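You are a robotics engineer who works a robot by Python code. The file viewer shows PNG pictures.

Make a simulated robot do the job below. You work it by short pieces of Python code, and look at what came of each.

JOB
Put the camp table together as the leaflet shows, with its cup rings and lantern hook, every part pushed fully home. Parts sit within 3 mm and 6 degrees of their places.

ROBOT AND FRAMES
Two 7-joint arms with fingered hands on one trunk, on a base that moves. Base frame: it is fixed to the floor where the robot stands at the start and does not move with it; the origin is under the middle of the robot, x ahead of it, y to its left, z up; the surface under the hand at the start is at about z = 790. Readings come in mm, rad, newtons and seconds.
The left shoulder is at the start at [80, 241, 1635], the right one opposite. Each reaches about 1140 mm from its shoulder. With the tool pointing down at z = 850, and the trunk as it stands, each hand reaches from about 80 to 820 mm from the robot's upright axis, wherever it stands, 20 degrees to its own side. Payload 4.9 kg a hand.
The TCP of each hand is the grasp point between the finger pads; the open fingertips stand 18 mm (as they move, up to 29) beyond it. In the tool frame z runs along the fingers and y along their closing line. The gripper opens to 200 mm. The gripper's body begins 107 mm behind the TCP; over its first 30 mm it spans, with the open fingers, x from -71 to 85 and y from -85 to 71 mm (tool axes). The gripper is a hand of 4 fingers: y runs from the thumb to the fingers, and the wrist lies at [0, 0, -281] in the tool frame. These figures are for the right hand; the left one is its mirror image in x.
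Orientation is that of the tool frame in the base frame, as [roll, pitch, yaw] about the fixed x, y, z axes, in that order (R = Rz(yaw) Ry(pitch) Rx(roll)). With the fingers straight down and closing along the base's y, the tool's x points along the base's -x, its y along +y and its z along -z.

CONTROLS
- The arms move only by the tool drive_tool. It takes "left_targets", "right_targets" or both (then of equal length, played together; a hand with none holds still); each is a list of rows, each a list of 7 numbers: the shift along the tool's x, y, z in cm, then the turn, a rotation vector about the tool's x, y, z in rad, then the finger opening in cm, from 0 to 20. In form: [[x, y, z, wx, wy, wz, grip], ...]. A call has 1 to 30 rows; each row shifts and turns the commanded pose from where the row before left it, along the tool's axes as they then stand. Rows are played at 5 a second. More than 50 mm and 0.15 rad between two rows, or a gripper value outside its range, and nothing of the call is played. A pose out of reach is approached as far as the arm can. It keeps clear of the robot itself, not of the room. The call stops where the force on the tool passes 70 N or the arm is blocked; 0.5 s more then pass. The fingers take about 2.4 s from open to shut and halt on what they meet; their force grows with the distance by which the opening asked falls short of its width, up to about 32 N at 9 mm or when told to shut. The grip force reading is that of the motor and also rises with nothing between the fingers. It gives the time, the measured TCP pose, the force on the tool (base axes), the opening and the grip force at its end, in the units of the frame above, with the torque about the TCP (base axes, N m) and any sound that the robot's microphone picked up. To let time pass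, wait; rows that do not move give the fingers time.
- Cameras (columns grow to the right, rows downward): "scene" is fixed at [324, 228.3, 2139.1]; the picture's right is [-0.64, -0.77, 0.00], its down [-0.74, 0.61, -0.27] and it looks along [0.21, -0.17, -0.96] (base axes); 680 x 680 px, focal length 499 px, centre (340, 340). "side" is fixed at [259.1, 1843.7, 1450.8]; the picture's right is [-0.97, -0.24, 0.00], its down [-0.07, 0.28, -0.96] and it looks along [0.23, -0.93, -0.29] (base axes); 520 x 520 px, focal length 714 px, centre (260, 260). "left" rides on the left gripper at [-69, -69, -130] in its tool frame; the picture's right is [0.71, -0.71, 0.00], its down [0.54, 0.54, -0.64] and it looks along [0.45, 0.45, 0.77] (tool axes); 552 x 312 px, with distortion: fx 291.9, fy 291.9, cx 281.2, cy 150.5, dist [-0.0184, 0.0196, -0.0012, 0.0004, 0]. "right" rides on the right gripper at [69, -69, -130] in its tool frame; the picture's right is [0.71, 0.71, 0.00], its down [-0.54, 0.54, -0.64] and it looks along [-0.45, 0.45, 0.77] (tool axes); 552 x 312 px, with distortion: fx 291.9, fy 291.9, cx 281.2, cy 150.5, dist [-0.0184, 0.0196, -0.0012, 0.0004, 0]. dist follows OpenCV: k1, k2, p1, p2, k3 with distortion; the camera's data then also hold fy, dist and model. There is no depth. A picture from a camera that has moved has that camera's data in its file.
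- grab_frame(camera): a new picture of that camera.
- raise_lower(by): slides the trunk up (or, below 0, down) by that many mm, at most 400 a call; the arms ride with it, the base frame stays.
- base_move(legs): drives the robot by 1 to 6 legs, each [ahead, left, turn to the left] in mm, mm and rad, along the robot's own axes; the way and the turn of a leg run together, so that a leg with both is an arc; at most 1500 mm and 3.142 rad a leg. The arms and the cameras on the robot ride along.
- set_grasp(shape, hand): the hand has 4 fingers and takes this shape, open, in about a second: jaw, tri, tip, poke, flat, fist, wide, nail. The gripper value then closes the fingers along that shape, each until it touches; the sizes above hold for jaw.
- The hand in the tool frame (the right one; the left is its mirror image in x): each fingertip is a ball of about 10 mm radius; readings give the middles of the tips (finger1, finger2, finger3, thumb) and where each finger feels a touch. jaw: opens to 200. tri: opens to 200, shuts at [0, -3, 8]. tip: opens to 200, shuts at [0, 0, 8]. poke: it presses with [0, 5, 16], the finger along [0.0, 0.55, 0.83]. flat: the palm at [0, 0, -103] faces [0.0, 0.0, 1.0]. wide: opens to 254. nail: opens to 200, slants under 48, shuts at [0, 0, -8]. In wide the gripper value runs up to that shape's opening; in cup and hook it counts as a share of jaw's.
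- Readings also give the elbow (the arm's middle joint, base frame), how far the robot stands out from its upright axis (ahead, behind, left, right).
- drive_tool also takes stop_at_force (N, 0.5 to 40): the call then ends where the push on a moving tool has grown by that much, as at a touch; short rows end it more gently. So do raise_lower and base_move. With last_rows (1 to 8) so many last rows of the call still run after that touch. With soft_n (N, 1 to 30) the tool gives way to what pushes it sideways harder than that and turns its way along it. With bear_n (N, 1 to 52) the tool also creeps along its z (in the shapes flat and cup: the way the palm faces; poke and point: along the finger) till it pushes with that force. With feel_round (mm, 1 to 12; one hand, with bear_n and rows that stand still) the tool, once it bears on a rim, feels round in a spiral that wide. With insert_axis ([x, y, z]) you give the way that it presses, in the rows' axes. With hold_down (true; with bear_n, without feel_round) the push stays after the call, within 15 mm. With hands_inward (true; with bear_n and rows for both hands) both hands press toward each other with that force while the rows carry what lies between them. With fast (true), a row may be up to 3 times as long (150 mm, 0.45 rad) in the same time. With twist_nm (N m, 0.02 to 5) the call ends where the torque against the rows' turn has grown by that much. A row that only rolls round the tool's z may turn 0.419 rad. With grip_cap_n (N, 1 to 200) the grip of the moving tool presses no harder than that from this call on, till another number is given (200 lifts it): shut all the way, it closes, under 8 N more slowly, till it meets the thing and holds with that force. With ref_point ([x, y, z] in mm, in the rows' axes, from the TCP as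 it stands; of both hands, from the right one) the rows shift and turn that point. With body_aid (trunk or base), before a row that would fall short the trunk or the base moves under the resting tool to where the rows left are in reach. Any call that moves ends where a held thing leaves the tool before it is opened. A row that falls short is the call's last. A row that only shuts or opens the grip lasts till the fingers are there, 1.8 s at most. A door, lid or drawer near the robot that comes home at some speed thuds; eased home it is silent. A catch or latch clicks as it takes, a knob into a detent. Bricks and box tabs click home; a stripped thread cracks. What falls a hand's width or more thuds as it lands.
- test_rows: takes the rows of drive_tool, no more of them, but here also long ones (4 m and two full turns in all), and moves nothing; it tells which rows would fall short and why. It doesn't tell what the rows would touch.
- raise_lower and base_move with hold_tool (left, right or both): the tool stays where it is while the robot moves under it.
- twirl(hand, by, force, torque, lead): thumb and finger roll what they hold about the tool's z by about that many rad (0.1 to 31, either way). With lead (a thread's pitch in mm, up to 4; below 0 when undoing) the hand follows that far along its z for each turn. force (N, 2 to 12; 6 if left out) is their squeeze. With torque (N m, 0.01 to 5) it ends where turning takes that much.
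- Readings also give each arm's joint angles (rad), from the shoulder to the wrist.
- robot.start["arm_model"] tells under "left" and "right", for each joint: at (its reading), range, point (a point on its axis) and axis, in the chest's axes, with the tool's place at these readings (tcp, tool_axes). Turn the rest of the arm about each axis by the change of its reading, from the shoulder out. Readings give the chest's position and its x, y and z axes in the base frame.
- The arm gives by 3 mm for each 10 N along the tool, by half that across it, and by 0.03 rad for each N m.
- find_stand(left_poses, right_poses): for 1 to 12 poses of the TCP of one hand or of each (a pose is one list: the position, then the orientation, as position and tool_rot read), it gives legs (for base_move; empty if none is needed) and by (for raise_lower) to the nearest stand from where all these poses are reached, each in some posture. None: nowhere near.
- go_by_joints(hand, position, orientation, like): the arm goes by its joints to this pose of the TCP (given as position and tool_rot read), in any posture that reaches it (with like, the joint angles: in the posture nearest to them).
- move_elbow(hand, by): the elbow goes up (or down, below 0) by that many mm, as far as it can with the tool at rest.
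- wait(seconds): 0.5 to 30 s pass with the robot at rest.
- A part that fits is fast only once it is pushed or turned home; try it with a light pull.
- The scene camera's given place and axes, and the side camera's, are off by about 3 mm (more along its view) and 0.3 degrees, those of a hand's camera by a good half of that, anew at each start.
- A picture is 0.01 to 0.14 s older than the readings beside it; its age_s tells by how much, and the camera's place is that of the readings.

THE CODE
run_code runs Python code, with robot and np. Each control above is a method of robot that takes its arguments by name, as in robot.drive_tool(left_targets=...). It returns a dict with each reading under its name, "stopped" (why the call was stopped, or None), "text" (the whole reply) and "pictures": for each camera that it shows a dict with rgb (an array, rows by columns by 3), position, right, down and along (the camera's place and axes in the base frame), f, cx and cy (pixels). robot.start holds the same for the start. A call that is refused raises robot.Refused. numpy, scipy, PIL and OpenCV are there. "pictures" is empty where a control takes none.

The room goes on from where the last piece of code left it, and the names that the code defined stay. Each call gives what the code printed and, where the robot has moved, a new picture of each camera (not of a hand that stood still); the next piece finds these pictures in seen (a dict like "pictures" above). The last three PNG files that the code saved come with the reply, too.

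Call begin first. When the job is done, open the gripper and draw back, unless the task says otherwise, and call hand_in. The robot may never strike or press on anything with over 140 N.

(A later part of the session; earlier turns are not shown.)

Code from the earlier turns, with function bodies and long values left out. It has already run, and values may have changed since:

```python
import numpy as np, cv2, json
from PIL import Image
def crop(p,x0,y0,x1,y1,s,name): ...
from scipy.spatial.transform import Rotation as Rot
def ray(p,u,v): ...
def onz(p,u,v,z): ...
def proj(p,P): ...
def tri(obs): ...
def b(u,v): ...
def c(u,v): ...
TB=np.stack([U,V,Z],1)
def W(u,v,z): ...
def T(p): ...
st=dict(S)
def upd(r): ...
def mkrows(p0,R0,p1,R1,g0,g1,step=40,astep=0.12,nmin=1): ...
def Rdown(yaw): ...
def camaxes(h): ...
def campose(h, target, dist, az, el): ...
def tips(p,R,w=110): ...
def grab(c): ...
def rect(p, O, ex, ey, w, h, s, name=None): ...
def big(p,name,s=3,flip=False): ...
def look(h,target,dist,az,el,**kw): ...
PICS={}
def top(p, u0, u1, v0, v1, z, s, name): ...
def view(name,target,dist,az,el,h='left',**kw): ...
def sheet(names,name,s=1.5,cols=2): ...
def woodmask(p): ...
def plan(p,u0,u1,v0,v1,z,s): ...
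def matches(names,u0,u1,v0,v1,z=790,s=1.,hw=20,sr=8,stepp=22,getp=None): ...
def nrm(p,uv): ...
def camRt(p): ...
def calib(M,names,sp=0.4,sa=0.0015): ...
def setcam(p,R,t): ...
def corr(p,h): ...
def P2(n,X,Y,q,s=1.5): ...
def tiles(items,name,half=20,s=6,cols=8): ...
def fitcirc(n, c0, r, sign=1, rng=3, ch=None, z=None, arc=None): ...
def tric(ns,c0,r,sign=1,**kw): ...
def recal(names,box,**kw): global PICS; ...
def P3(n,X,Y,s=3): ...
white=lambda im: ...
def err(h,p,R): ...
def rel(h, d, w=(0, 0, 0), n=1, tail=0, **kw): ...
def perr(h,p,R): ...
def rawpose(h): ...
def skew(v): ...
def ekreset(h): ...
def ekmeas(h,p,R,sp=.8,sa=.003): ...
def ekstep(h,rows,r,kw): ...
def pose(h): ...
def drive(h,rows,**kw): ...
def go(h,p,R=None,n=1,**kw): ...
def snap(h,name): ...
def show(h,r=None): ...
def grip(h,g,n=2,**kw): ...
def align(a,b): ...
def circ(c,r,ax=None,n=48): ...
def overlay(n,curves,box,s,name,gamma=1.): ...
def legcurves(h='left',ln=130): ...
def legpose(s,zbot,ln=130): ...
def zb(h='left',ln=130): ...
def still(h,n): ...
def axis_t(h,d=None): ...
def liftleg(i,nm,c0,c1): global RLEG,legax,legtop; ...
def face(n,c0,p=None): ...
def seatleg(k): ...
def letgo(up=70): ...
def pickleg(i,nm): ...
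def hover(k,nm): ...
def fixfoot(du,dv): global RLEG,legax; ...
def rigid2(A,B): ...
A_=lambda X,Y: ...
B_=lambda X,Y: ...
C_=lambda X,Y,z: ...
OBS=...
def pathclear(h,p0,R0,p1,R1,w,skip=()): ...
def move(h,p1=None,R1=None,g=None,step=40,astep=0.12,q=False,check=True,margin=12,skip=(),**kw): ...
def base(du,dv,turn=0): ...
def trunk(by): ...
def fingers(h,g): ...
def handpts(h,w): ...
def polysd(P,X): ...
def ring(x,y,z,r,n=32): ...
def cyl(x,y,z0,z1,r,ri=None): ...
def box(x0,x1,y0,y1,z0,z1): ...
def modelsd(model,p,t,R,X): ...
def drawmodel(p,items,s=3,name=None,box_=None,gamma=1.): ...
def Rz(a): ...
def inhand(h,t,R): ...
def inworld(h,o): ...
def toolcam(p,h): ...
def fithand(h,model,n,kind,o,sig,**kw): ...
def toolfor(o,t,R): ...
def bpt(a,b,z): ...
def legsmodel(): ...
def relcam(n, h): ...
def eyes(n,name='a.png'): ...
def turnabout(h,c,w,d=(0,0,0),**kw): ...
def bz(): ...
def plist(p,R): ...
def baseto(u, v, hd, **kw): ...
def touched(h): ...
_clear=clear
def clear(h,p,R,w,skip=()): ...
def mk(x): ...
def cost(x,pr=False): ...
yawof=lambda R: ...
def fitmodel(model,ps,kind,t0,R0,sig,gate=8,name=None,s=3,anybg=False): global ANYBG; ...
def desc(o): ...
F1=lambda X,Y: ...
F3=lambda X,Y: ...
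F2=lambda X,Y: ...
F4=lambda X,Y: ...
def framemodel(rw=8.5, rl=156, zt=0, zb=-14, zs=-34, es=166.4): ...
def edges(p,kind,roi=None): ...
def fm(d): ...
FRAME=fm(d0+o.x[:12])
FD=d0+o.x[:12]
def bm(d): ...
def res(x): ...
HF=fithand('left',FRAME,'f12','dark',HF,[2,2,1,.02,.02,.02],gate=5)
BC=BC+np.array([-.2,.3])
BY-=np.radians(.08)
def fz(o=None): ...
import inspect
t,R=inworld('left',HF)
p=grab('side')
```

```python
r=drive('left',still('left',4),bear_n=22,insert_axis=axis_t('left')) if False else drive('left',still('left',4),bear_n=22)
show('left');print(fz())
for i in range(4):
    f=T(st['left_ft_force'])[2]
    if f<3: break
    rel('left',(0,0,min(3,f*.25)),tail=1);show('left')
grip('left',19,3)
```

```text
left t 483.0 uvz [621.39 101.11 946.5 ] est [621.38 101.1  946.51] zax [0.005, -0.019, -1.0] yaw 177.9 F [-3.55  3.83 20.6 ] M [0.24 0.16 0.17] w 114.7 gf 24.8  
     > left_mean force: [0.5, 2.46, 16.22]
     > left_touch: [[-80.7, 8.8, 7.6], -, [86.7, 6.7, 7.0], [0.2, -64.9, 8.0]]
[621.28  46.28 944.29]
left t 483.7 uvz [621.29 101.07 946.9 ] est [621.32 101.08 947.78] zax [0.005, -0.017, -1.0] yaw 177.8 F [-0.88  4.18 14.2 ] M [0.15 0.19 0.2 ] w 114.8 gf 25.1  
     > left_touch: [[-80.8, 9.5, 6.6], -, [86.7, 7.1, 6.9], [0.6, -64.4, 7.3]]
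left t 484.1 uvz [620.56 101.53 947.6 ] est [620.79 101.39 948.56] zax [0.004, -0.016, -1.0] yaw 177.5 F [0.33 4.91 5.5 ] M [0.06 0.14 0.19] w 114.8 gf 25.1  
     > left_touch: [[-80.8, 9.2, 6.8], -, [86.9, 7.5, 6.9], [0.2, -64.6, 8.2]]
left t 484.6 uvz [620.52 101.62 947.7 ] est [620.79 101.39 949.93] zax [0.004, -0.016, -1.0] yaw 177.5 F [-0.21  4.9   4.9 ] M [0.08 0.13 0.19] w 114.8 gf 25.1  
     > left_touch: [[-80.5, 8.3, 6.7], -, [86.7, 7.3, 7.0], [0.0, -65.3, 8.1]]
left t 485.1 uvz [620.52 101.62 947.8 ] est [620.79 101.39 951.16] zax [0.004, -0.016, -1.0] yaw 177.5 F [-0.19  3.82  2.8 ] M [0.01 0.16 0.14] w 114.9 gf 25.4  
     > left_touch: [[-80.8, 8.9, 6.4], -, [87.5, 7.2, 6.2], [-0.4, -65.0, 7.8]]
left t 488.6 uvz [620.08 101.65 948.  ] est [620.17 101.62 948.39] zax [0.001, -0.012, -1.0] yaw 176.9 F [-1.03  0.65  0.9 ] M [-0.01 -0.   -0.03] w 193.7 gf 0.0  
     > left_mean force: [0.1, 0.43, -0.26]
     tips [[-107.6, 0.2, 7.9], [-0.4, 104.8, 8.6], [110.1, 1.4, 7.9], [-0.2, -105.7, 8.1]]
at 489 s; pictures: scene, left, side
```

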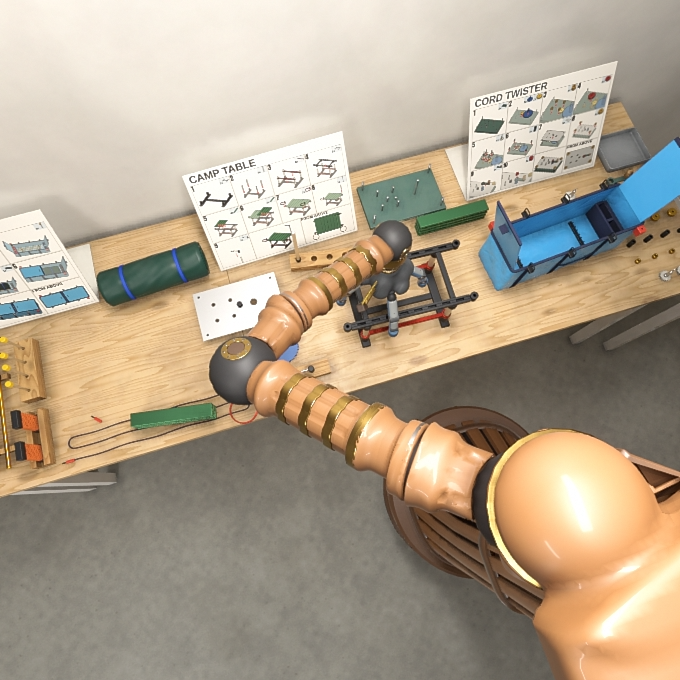

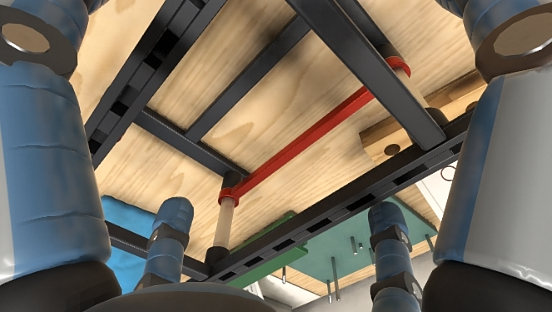

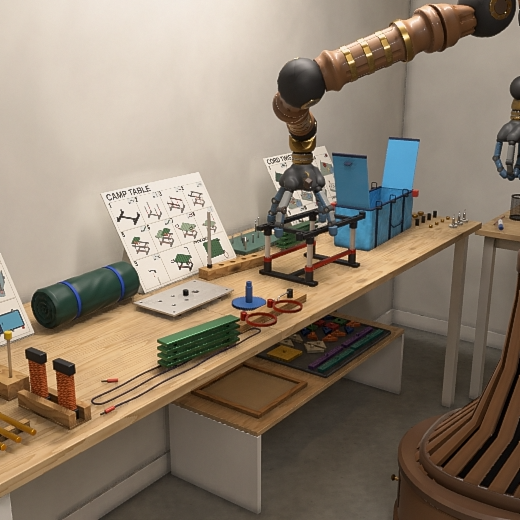

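```python
ekreset('left')
rel('left',(0,0,60),n=3,stop_at_force=6);show('left')
snap('left','f2')
rel('left',(0,0,70),n=2);show('left')
snap('left','f3')
print(OBS)
import inspect
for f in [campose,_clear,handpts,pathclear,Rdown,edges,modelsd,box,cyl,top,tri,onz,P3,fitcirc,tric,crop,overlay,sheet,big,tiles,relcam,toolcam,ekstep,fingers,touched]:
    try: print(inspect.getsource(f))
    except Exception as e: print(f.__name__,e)
t0=W(BC[0],BC[1],948);R0=TB@Rz(BY) if False else None
print(TB, Rz(BY))
```

```text
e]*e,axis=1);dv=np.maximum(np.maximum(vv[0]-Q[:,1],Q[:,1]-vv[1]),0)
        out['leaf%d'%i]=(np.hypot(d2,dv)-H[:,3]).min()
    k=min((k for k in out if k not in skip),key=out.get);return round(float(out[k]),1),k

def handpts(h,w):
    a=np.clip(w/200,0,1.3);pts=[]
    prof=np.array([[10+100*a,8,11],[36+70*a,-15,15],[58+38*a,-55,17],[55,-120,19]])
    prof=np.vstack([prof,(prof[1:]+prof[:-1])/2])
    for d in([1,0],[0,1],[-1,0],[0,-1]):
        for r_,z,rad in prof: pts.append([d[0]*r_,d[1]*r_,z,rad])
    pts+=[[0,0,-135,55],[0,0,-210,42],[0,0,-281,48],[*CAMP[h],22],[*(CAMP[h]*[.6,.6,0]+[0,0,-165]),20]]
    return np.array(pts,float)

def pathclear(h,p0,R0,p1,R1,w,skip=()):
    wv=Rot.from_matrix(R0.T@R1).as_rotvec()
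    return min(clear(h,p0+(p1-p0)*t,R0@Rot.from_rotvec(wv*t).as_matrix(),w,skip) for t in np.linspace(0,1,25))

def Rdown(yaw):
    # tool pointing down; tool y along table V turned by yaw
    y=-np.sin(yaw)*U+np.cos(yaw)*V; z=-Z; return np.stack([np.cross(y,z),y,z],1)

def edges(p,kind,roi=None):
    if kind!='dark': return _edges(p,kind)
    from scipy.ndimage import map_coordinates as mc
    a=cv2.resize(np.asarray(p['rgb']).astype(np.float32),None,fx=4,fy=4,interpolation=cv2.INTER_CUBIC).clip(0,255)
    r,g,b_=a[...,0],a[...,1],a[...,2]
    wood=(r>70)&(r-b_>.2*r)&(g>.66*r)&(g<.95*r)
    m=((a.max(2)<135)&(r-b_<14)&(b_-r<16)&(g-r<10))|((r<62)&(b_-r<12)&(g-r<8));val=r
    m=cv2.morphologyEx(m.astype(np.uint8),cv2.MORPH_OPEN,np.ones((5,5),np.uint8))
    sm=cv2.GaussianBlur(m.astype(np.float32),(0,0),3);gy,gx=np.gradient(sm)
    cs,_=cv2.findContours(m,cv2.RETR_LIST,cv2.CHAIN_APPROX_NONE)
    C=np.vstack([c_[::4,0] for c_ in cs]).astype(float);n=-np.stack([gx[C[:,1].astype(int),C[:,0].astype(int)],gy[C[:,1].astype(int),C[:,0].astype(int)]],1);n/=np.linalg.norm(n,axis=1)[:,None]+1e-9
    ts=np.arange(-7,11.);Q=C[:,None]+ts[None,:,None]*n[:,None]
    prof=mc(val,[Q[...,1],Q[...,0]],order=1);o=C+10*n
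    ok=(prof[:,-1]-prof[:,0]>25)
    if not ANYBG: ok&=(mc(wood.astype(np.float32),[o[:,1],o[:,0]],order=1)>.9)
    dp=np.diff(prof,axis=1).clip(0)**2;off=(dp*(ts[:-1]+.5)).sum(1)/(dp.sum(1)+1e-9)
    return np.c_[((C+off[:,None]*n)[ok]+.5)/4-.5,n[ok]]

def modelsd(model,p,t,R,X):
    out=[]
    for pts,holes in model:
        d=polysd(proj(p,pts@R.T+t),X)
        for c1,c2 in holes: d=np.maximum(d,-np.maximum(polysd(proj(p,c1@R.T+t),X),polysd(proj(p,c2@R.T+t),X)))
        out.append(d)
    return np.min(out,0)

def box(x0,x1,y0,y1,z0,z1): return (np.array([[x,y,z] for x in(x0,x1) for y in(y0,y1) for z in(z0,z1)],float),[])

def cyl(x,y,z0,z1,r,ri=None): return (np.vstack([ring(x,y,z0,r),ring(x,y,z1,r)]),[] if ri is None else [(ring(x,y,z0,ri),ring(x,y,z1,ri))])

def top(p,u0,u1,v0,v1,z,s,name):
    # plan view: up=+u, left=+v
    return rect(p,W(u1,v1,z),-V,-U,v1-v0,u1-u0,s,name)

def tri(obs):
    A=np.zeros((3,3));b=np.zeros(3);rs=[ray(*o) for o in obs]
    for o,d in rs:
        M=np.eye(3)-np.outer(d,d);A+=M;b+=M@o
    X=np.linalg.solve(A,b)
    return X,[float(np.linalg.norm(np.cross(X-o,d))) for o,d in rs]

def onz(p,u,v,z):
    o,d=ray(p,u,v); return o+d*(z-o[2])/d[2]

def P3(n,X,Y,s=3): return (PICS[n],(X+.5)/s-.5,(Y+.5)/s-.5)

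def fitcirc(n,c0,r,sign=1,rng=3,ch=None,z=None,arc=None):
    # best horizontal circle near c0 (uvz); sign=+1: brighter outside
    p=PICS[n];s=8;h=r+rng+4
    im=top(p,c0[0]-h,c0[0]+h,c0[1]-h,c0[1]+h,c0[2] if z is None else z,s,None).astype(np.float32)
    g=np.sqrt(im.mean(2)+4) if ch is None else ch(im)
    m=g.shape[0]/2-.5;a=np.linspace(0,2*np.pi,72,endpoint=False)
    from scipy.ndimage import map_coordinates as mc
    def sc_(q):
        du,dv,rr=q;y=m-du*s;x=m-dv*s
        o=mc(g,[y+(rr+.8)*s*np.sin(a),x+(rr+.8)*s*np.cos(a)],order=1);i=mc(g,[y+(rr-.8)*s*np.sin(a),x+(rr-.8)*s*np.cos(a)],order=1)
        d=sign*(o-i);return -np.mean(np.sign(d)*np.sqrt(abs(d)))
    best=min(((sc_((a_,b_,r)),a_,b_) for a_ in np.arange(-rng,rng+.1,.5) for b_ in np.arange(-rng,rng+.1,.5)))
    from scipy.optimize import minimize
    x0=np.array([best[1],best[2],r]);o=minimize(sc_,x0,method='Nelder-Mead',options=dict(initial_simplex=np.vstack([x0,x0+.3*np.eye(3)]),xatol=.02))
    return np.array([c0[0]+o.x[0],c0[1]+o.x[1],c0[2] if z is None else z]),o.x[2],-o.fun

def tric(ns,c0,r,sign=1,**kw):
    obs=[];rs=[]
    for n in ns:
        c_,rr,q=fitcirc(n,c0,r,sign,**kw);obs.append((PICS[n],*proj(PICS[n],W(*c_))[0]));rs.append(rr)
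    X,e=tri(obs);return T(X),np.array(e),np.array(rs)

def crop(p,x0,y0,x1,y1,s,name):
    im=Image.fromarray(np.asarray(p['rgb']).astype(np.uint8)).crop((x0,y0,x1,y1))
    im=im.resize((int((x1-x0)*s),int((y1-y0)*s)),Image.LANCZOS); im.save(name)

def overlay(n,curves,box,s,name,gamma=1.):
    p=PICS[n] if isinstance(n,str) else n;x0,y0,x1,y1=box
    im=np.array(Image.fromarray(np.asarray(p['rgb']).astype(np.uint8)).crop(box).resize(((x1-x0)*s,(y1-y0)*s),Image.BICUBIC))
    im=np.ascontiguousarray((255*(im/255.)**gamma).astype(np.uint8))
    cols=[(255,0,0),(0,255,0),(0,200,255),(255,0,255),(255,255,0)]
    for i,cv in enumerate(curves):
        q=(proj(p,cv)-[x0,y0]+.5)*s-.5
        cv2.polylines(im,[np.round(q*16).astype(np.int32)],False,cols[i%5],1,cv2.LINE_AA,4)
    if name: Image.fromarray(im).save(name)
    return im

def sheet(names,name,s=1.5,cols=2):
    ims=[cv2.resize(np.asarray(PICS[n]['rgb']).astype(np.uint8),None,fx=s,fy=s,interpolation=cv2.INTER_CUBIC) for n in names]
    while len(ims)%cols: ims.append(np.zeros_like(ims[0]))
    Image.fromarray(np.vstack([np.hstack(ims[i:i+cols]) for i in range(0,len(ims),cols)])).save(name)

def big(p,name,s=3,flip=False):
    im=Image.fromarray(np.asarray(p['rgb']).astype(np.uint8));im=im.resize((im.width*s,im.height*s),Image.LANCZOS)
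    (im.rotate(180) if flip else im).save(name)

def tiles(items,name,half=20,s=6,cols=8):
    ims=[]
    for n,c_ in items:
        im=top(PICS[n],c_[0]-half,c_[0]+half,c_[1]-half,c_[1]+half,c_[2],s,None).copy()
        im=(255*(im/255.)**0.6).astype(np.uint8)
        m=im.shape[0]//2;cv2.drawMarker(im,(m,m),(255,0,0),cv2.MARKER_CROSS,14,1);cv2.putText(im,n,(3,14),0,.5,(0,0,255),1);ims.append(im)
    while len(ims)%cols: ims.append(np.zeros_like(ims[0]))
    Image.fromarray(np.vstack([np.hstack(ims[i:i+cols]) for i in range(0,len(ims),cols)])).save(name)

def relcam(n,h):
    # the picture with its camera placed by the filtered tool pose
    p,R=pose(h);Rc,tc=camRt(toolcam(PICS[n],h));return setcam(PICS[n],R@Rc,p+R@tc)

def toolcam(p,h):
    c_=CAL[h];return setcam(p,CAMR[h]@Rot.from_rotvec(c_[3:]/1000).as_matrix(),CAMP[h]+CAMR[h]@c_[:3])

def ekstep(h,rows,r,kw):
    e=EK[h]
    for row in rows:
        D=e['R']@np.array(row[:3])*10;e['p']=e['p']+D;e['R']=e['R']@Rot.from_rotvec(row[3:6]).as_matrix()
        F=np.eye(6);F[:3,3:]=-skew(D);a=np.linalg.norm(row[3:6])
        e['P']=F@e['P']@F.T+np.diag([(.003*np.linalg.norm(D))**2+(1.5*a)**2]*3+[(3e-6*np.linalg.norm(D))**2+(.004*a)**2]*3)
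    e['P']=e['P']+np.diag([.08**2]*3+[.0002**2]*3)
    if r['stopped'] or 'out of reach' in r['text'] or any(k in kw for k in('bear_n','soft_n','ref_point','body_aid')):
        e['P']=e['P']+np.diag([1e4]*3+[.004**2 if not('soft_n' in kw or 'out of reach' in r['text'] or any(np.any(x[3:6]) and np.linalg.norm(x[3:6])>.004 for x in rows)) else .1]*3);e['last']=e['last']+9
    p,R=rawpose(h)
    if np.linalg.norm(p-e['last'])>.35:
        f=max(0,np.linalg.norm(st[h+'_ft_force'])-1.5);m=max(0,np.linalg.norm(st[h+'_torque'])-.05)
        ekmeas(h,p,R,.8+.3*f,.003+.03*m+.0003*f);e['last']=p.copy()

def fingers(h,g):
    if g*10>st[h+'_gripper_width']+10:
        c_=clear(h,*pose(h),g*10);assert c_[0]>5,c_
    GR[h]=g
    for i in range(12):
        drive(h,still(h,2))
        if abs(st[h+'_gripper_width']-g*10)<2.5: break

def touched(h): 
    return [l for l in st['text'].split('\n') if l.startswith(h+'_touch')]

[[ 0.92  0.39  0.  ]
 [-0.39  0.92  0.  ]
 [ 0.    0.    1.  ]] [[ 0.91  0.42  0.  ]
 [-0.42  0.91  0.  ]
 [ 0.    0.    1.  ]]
at 493 s; pictures: scene, left, side
```

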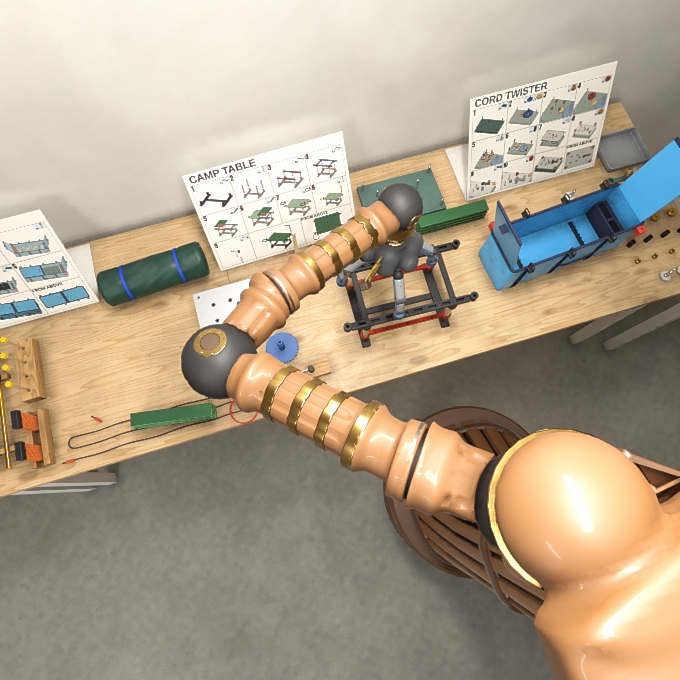

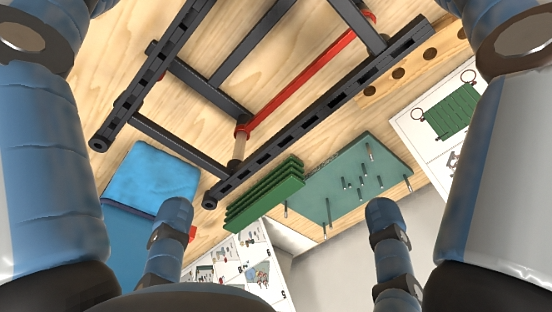

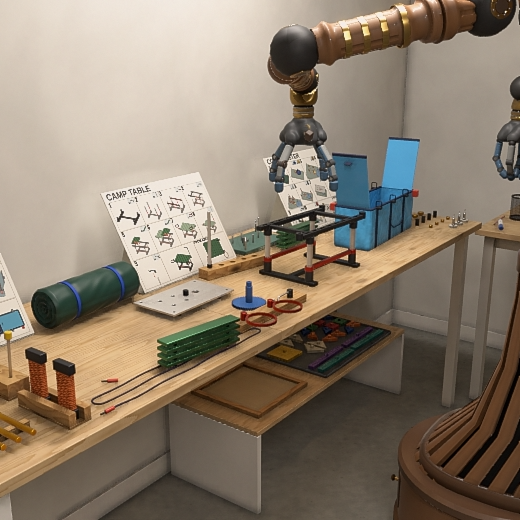

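```python
show('left')
print(OBS)
tF,RF=fitmodel(FRAME,['f2','f3'],'dark',W(BC[0],BC[1],948),Rz(BY),[3,3,3,.01,.01,.03],gate=5,name='a.png')
print(T(tF),np.degrees(Rot.from_matrix(TB.T@RF).as_rotvec()))
```

```text
left t 492.7 uvz [ 621.9   100.14 1076.5 ] est [ 620.99   99.92 1077.21] zax [0.0, -0.011, -1.0] yaw 176.4 F [-0.42  0.48 -0.1 ] M [-0.03  0.02  0.01] w 190.9 gf 0.0  
{'box': ((561, 775), (-660, -240), 958), 'lidL': ((578, 700), (-252, -188), 1114), 'lidR': ((610, 740), (-720, -630), 1135), 'pole': ((813, 833), (266, 286), 992), 'wall': ((1093, 2000), (-2000, 2000), 3000), 'coils': ((470, 700), (1040, 1140), 900), 'pins': ((680, 900), (1040, 1200), 920)}
fit n 2077 rms 0.38 d [ 1.34 -0.42 -0.23] deg [ 0.    0.27 -0.66] sd [0.04 0.08 0.11 0.05 0.08 0.03]
[621.79  43.94 947.77] [ 0.01  0.27 -2.54]
at 493 s; pictures: a.png
```

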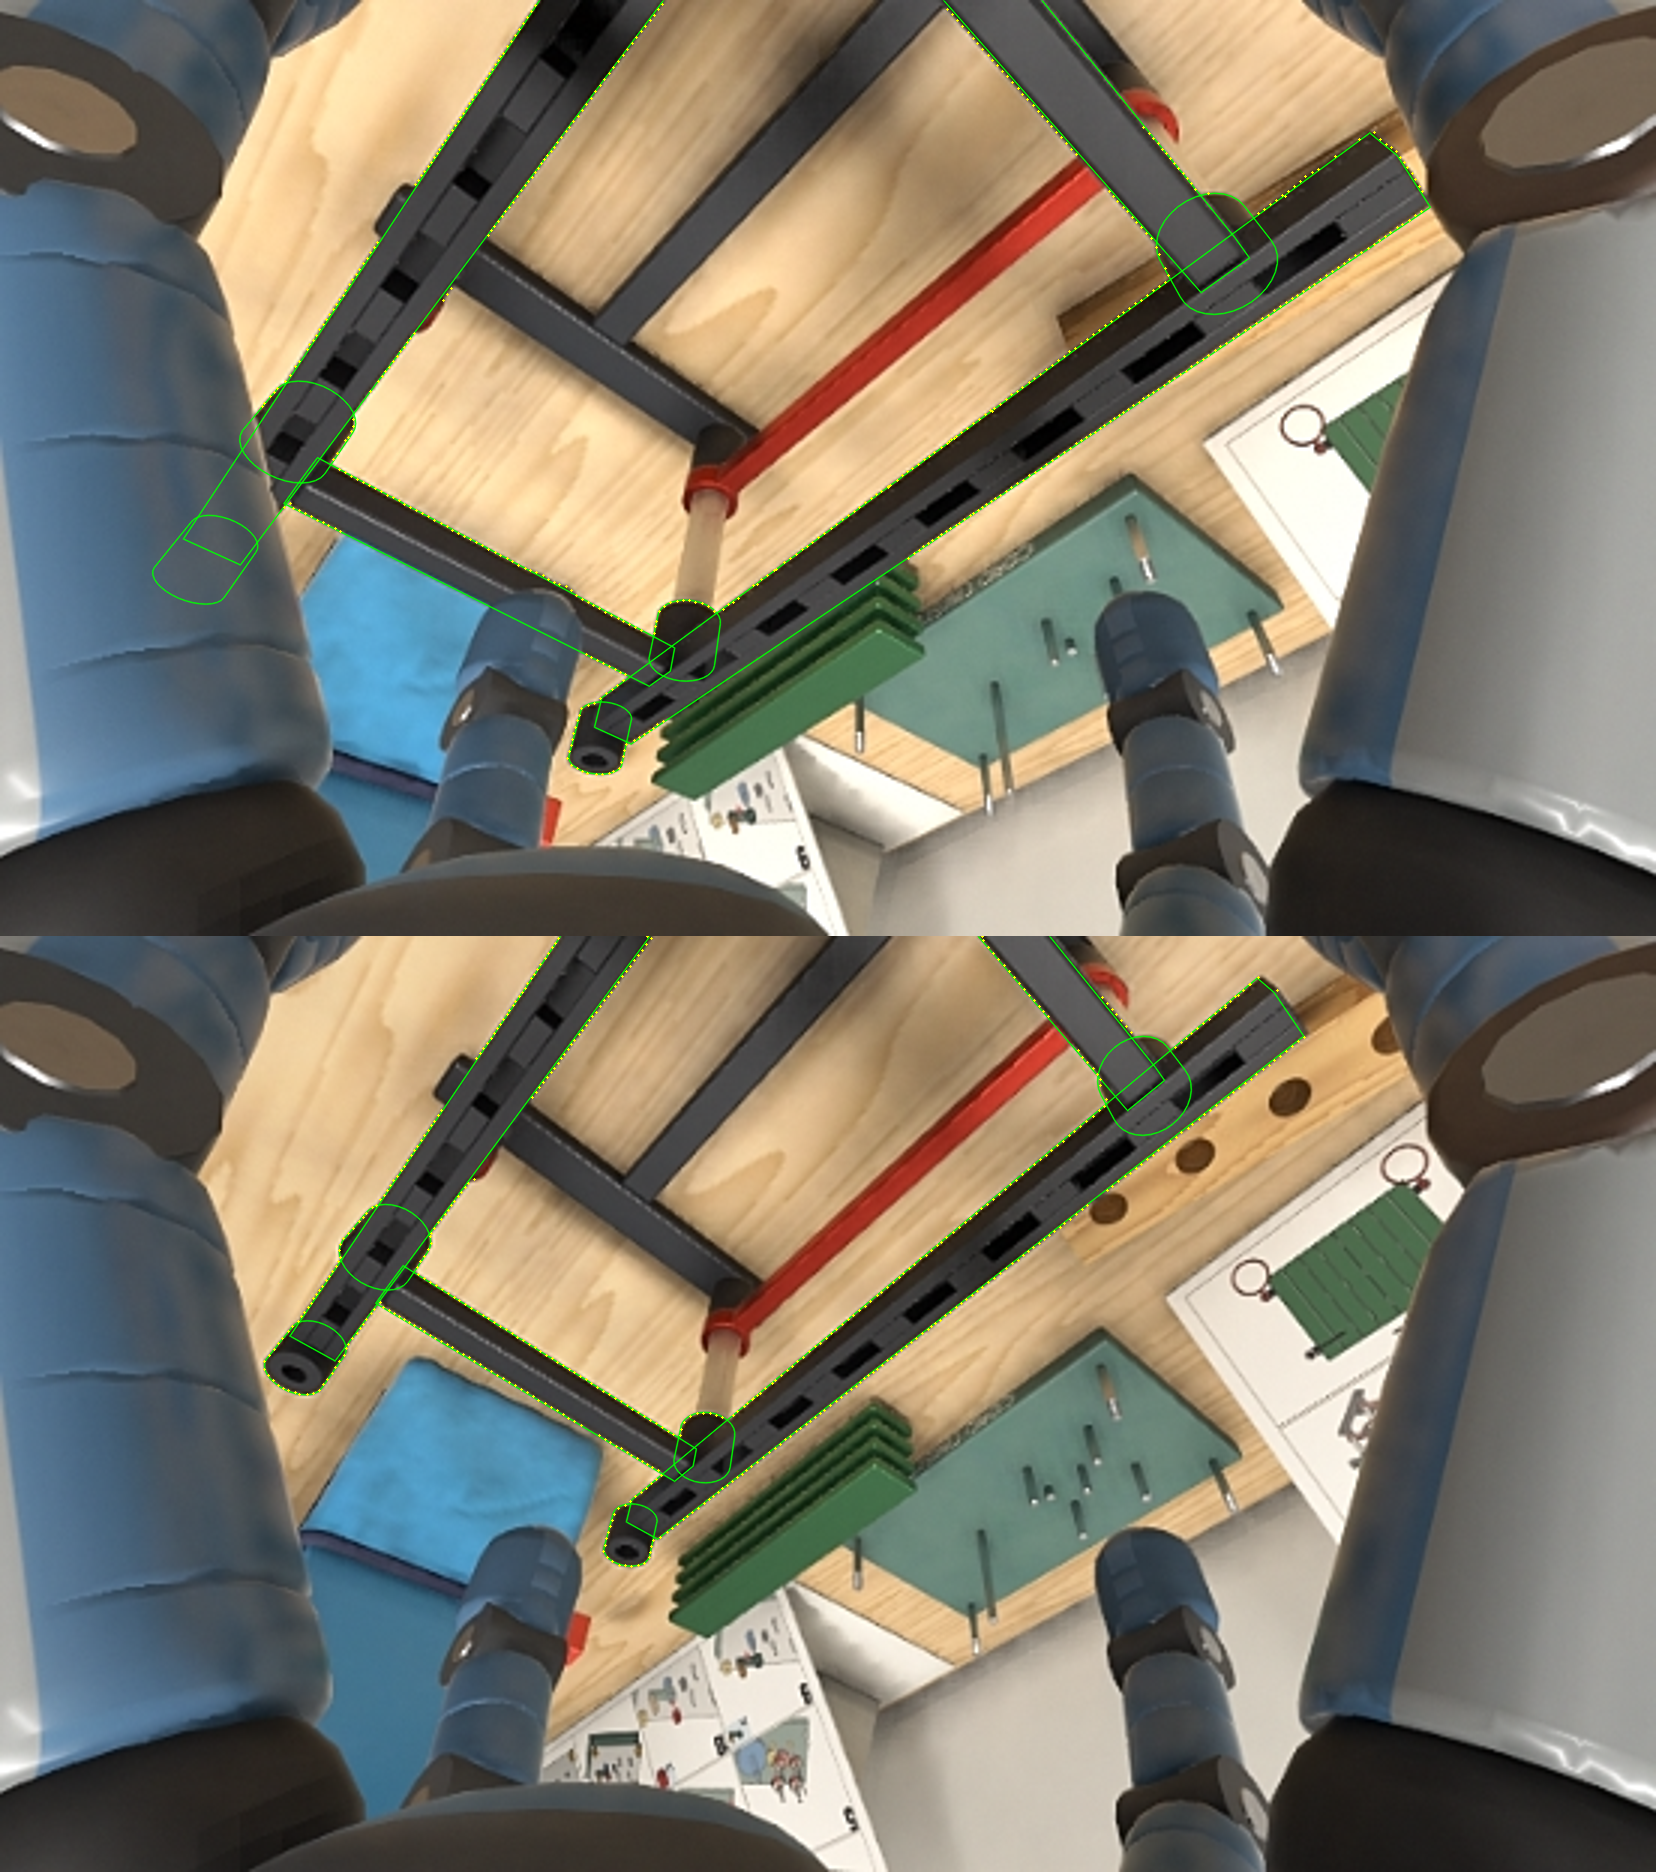

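```python
BC=T(tF)[:2];BY=np.radians(-2.54)
OBS['table']=((532,712),(-135,225),956)
for nm,tg,d,az,el in [('sa0',(844,-205,850),300,-60,55),('sa1',(844,-205,850),270,-75,70)]:
    p,R=campose('left',tg,d,np.radians(az),np.radians(el));print(nm,T(p),T(R[:,2]),clear('left',p,R,190))
rel('left',(0,0,40));
view('sa0',(844,-205,850),330,-60,55)
view('sa1',(844,-205,850),290,-85,65)
sheet(['sa0','sa1'],'a.png',3,1)
```

```text
sa0 [ 800.92 -130.52  957.83] [-0.04  0.07 -1.  ] (-10.8, 'table')
sa1 [ 832.3  -161.61  948.23] [-0.09  0.33 -0.94] (-8.9, 'box')
Traceback (most recent call last):
  File "code96", line 7, in <module>
    view('sa1',(844,-205,850),290,-85,65)
    ~~~~^^^^^^^^^^^^^^^^^^^^^^^^^^^^^^^^^
  File "code9", line 7, in view
    move(h,p,R,q=True,**kw);return snap(h,name)
    ~~~~^^^^^^^^^^^^^^^^^^^
  File "code37", line 32, in move
    if c_[0]<margin: raise RuntimeError('clearance %s'%(c_,))
                     ^^^^^^^^^^^^^^^^^^^^^^^^^^^^^^^^^^^^^^^^
RuntimeError: clearance (1.4, 'box')
at 495 s; pictures: scene, left, side
```

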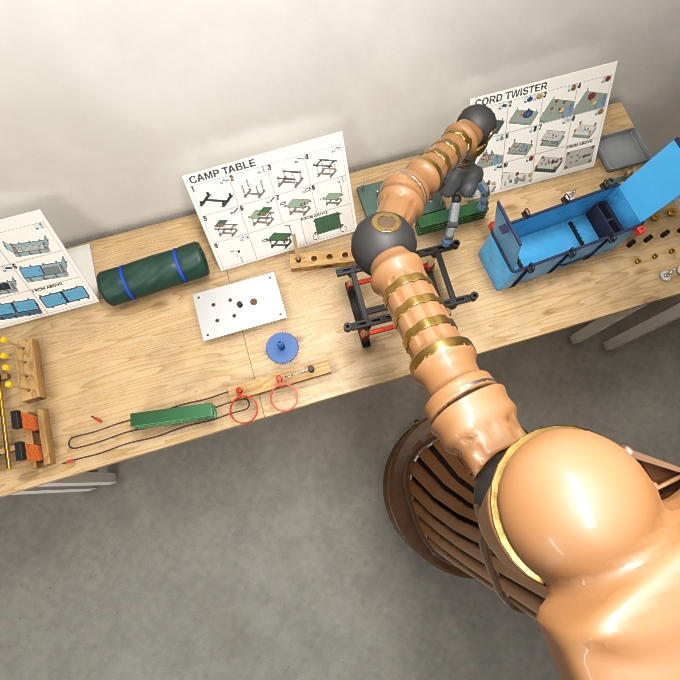

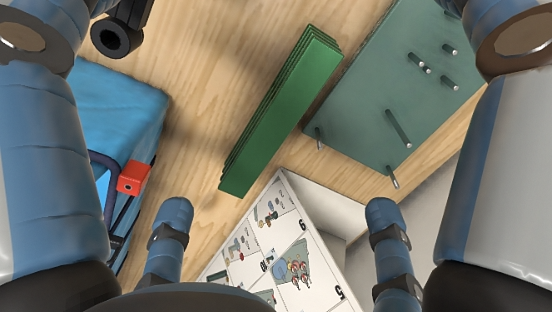

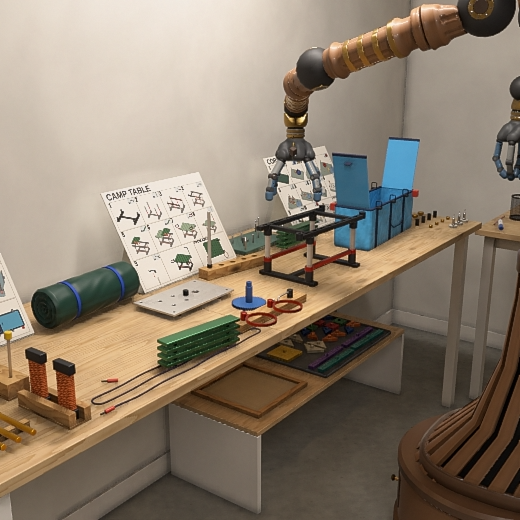

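```python
show('left')
move('left',W(850,-90,990),Rdown(np.radians(150)),q=True);snap('left','sa1')
move('left',W(820,-150,1000),Rdown(np.radians(200)),q=True);snap('left','sa2')
big(PICS['sa0'],'a.png');big(PICS['sa1'],'b.png');big(PICS['sa2'],'c.png')
```

```text
left t 495.5 uvz [ 789.97 -117.8   982.4 ] est [ 791.36 -116.49  982.43] zax [-0.043, 0.074, -0.996] yaw 164.8 F [ 0.81 -0.64  0.3 ] M [-0.01 -0.    0.04] w 190.9 gf 0.1  
Traceback (most recent call last):
  File "code97", line 3, in <module>
    move('left',W(820,-150,1000),Rdown(np.radians(200)),q=True);snap('left','sa2')
    ~~~~^^^^^^^^^^^^^^^^^^^^^^^^^^^^^^^^^^^^^^^^^^^^^^^^^^^^^^^
  File "code37", line 32, in move
    if c_[0]<margin: raise RuntimeError('clearance %s'%(c_,))
                     ^^^^^^^^^^^^^^^^^^^^^^^^^^^^^^^^^^^^^^^^
RuntimeError: clearance (8.6, 'lidL')
at 497 s; pictures: scene, left, side
```

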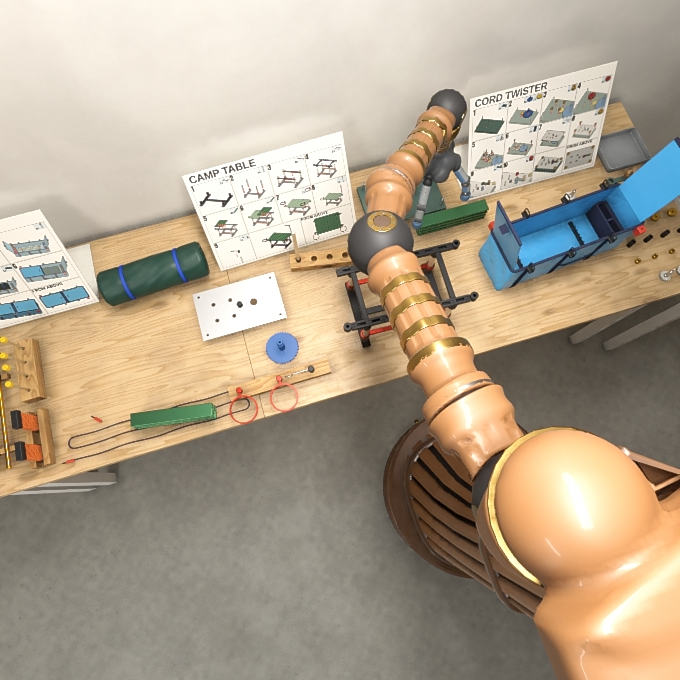

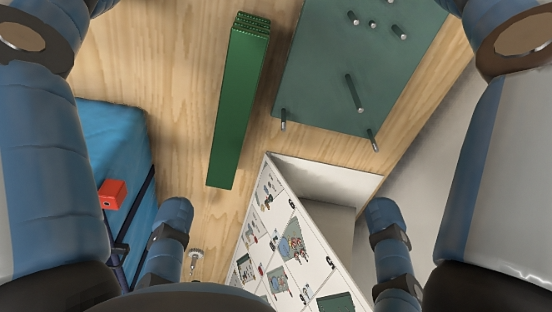

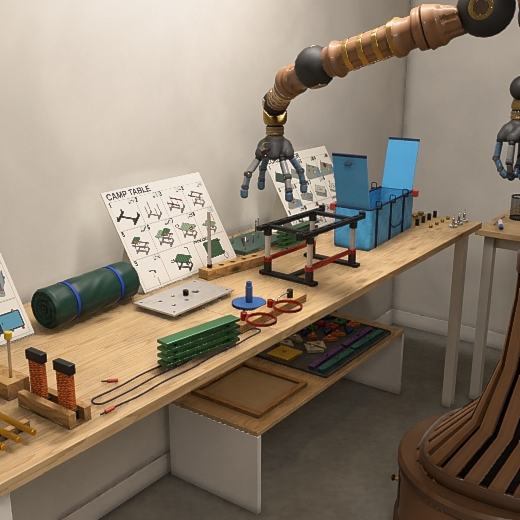

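```python
move('left',W(845,-140,1000),Rdown(np.radians(205)),q=True);snap('left','sa2')
big(PICS['sa0'],'a.png');big(PICS['sa1'],'b.png');big(PICS['sa2'],'c.png')
```

```text
at 499 s; pictures: scene, left, side, a.png, b.png, c.png
```

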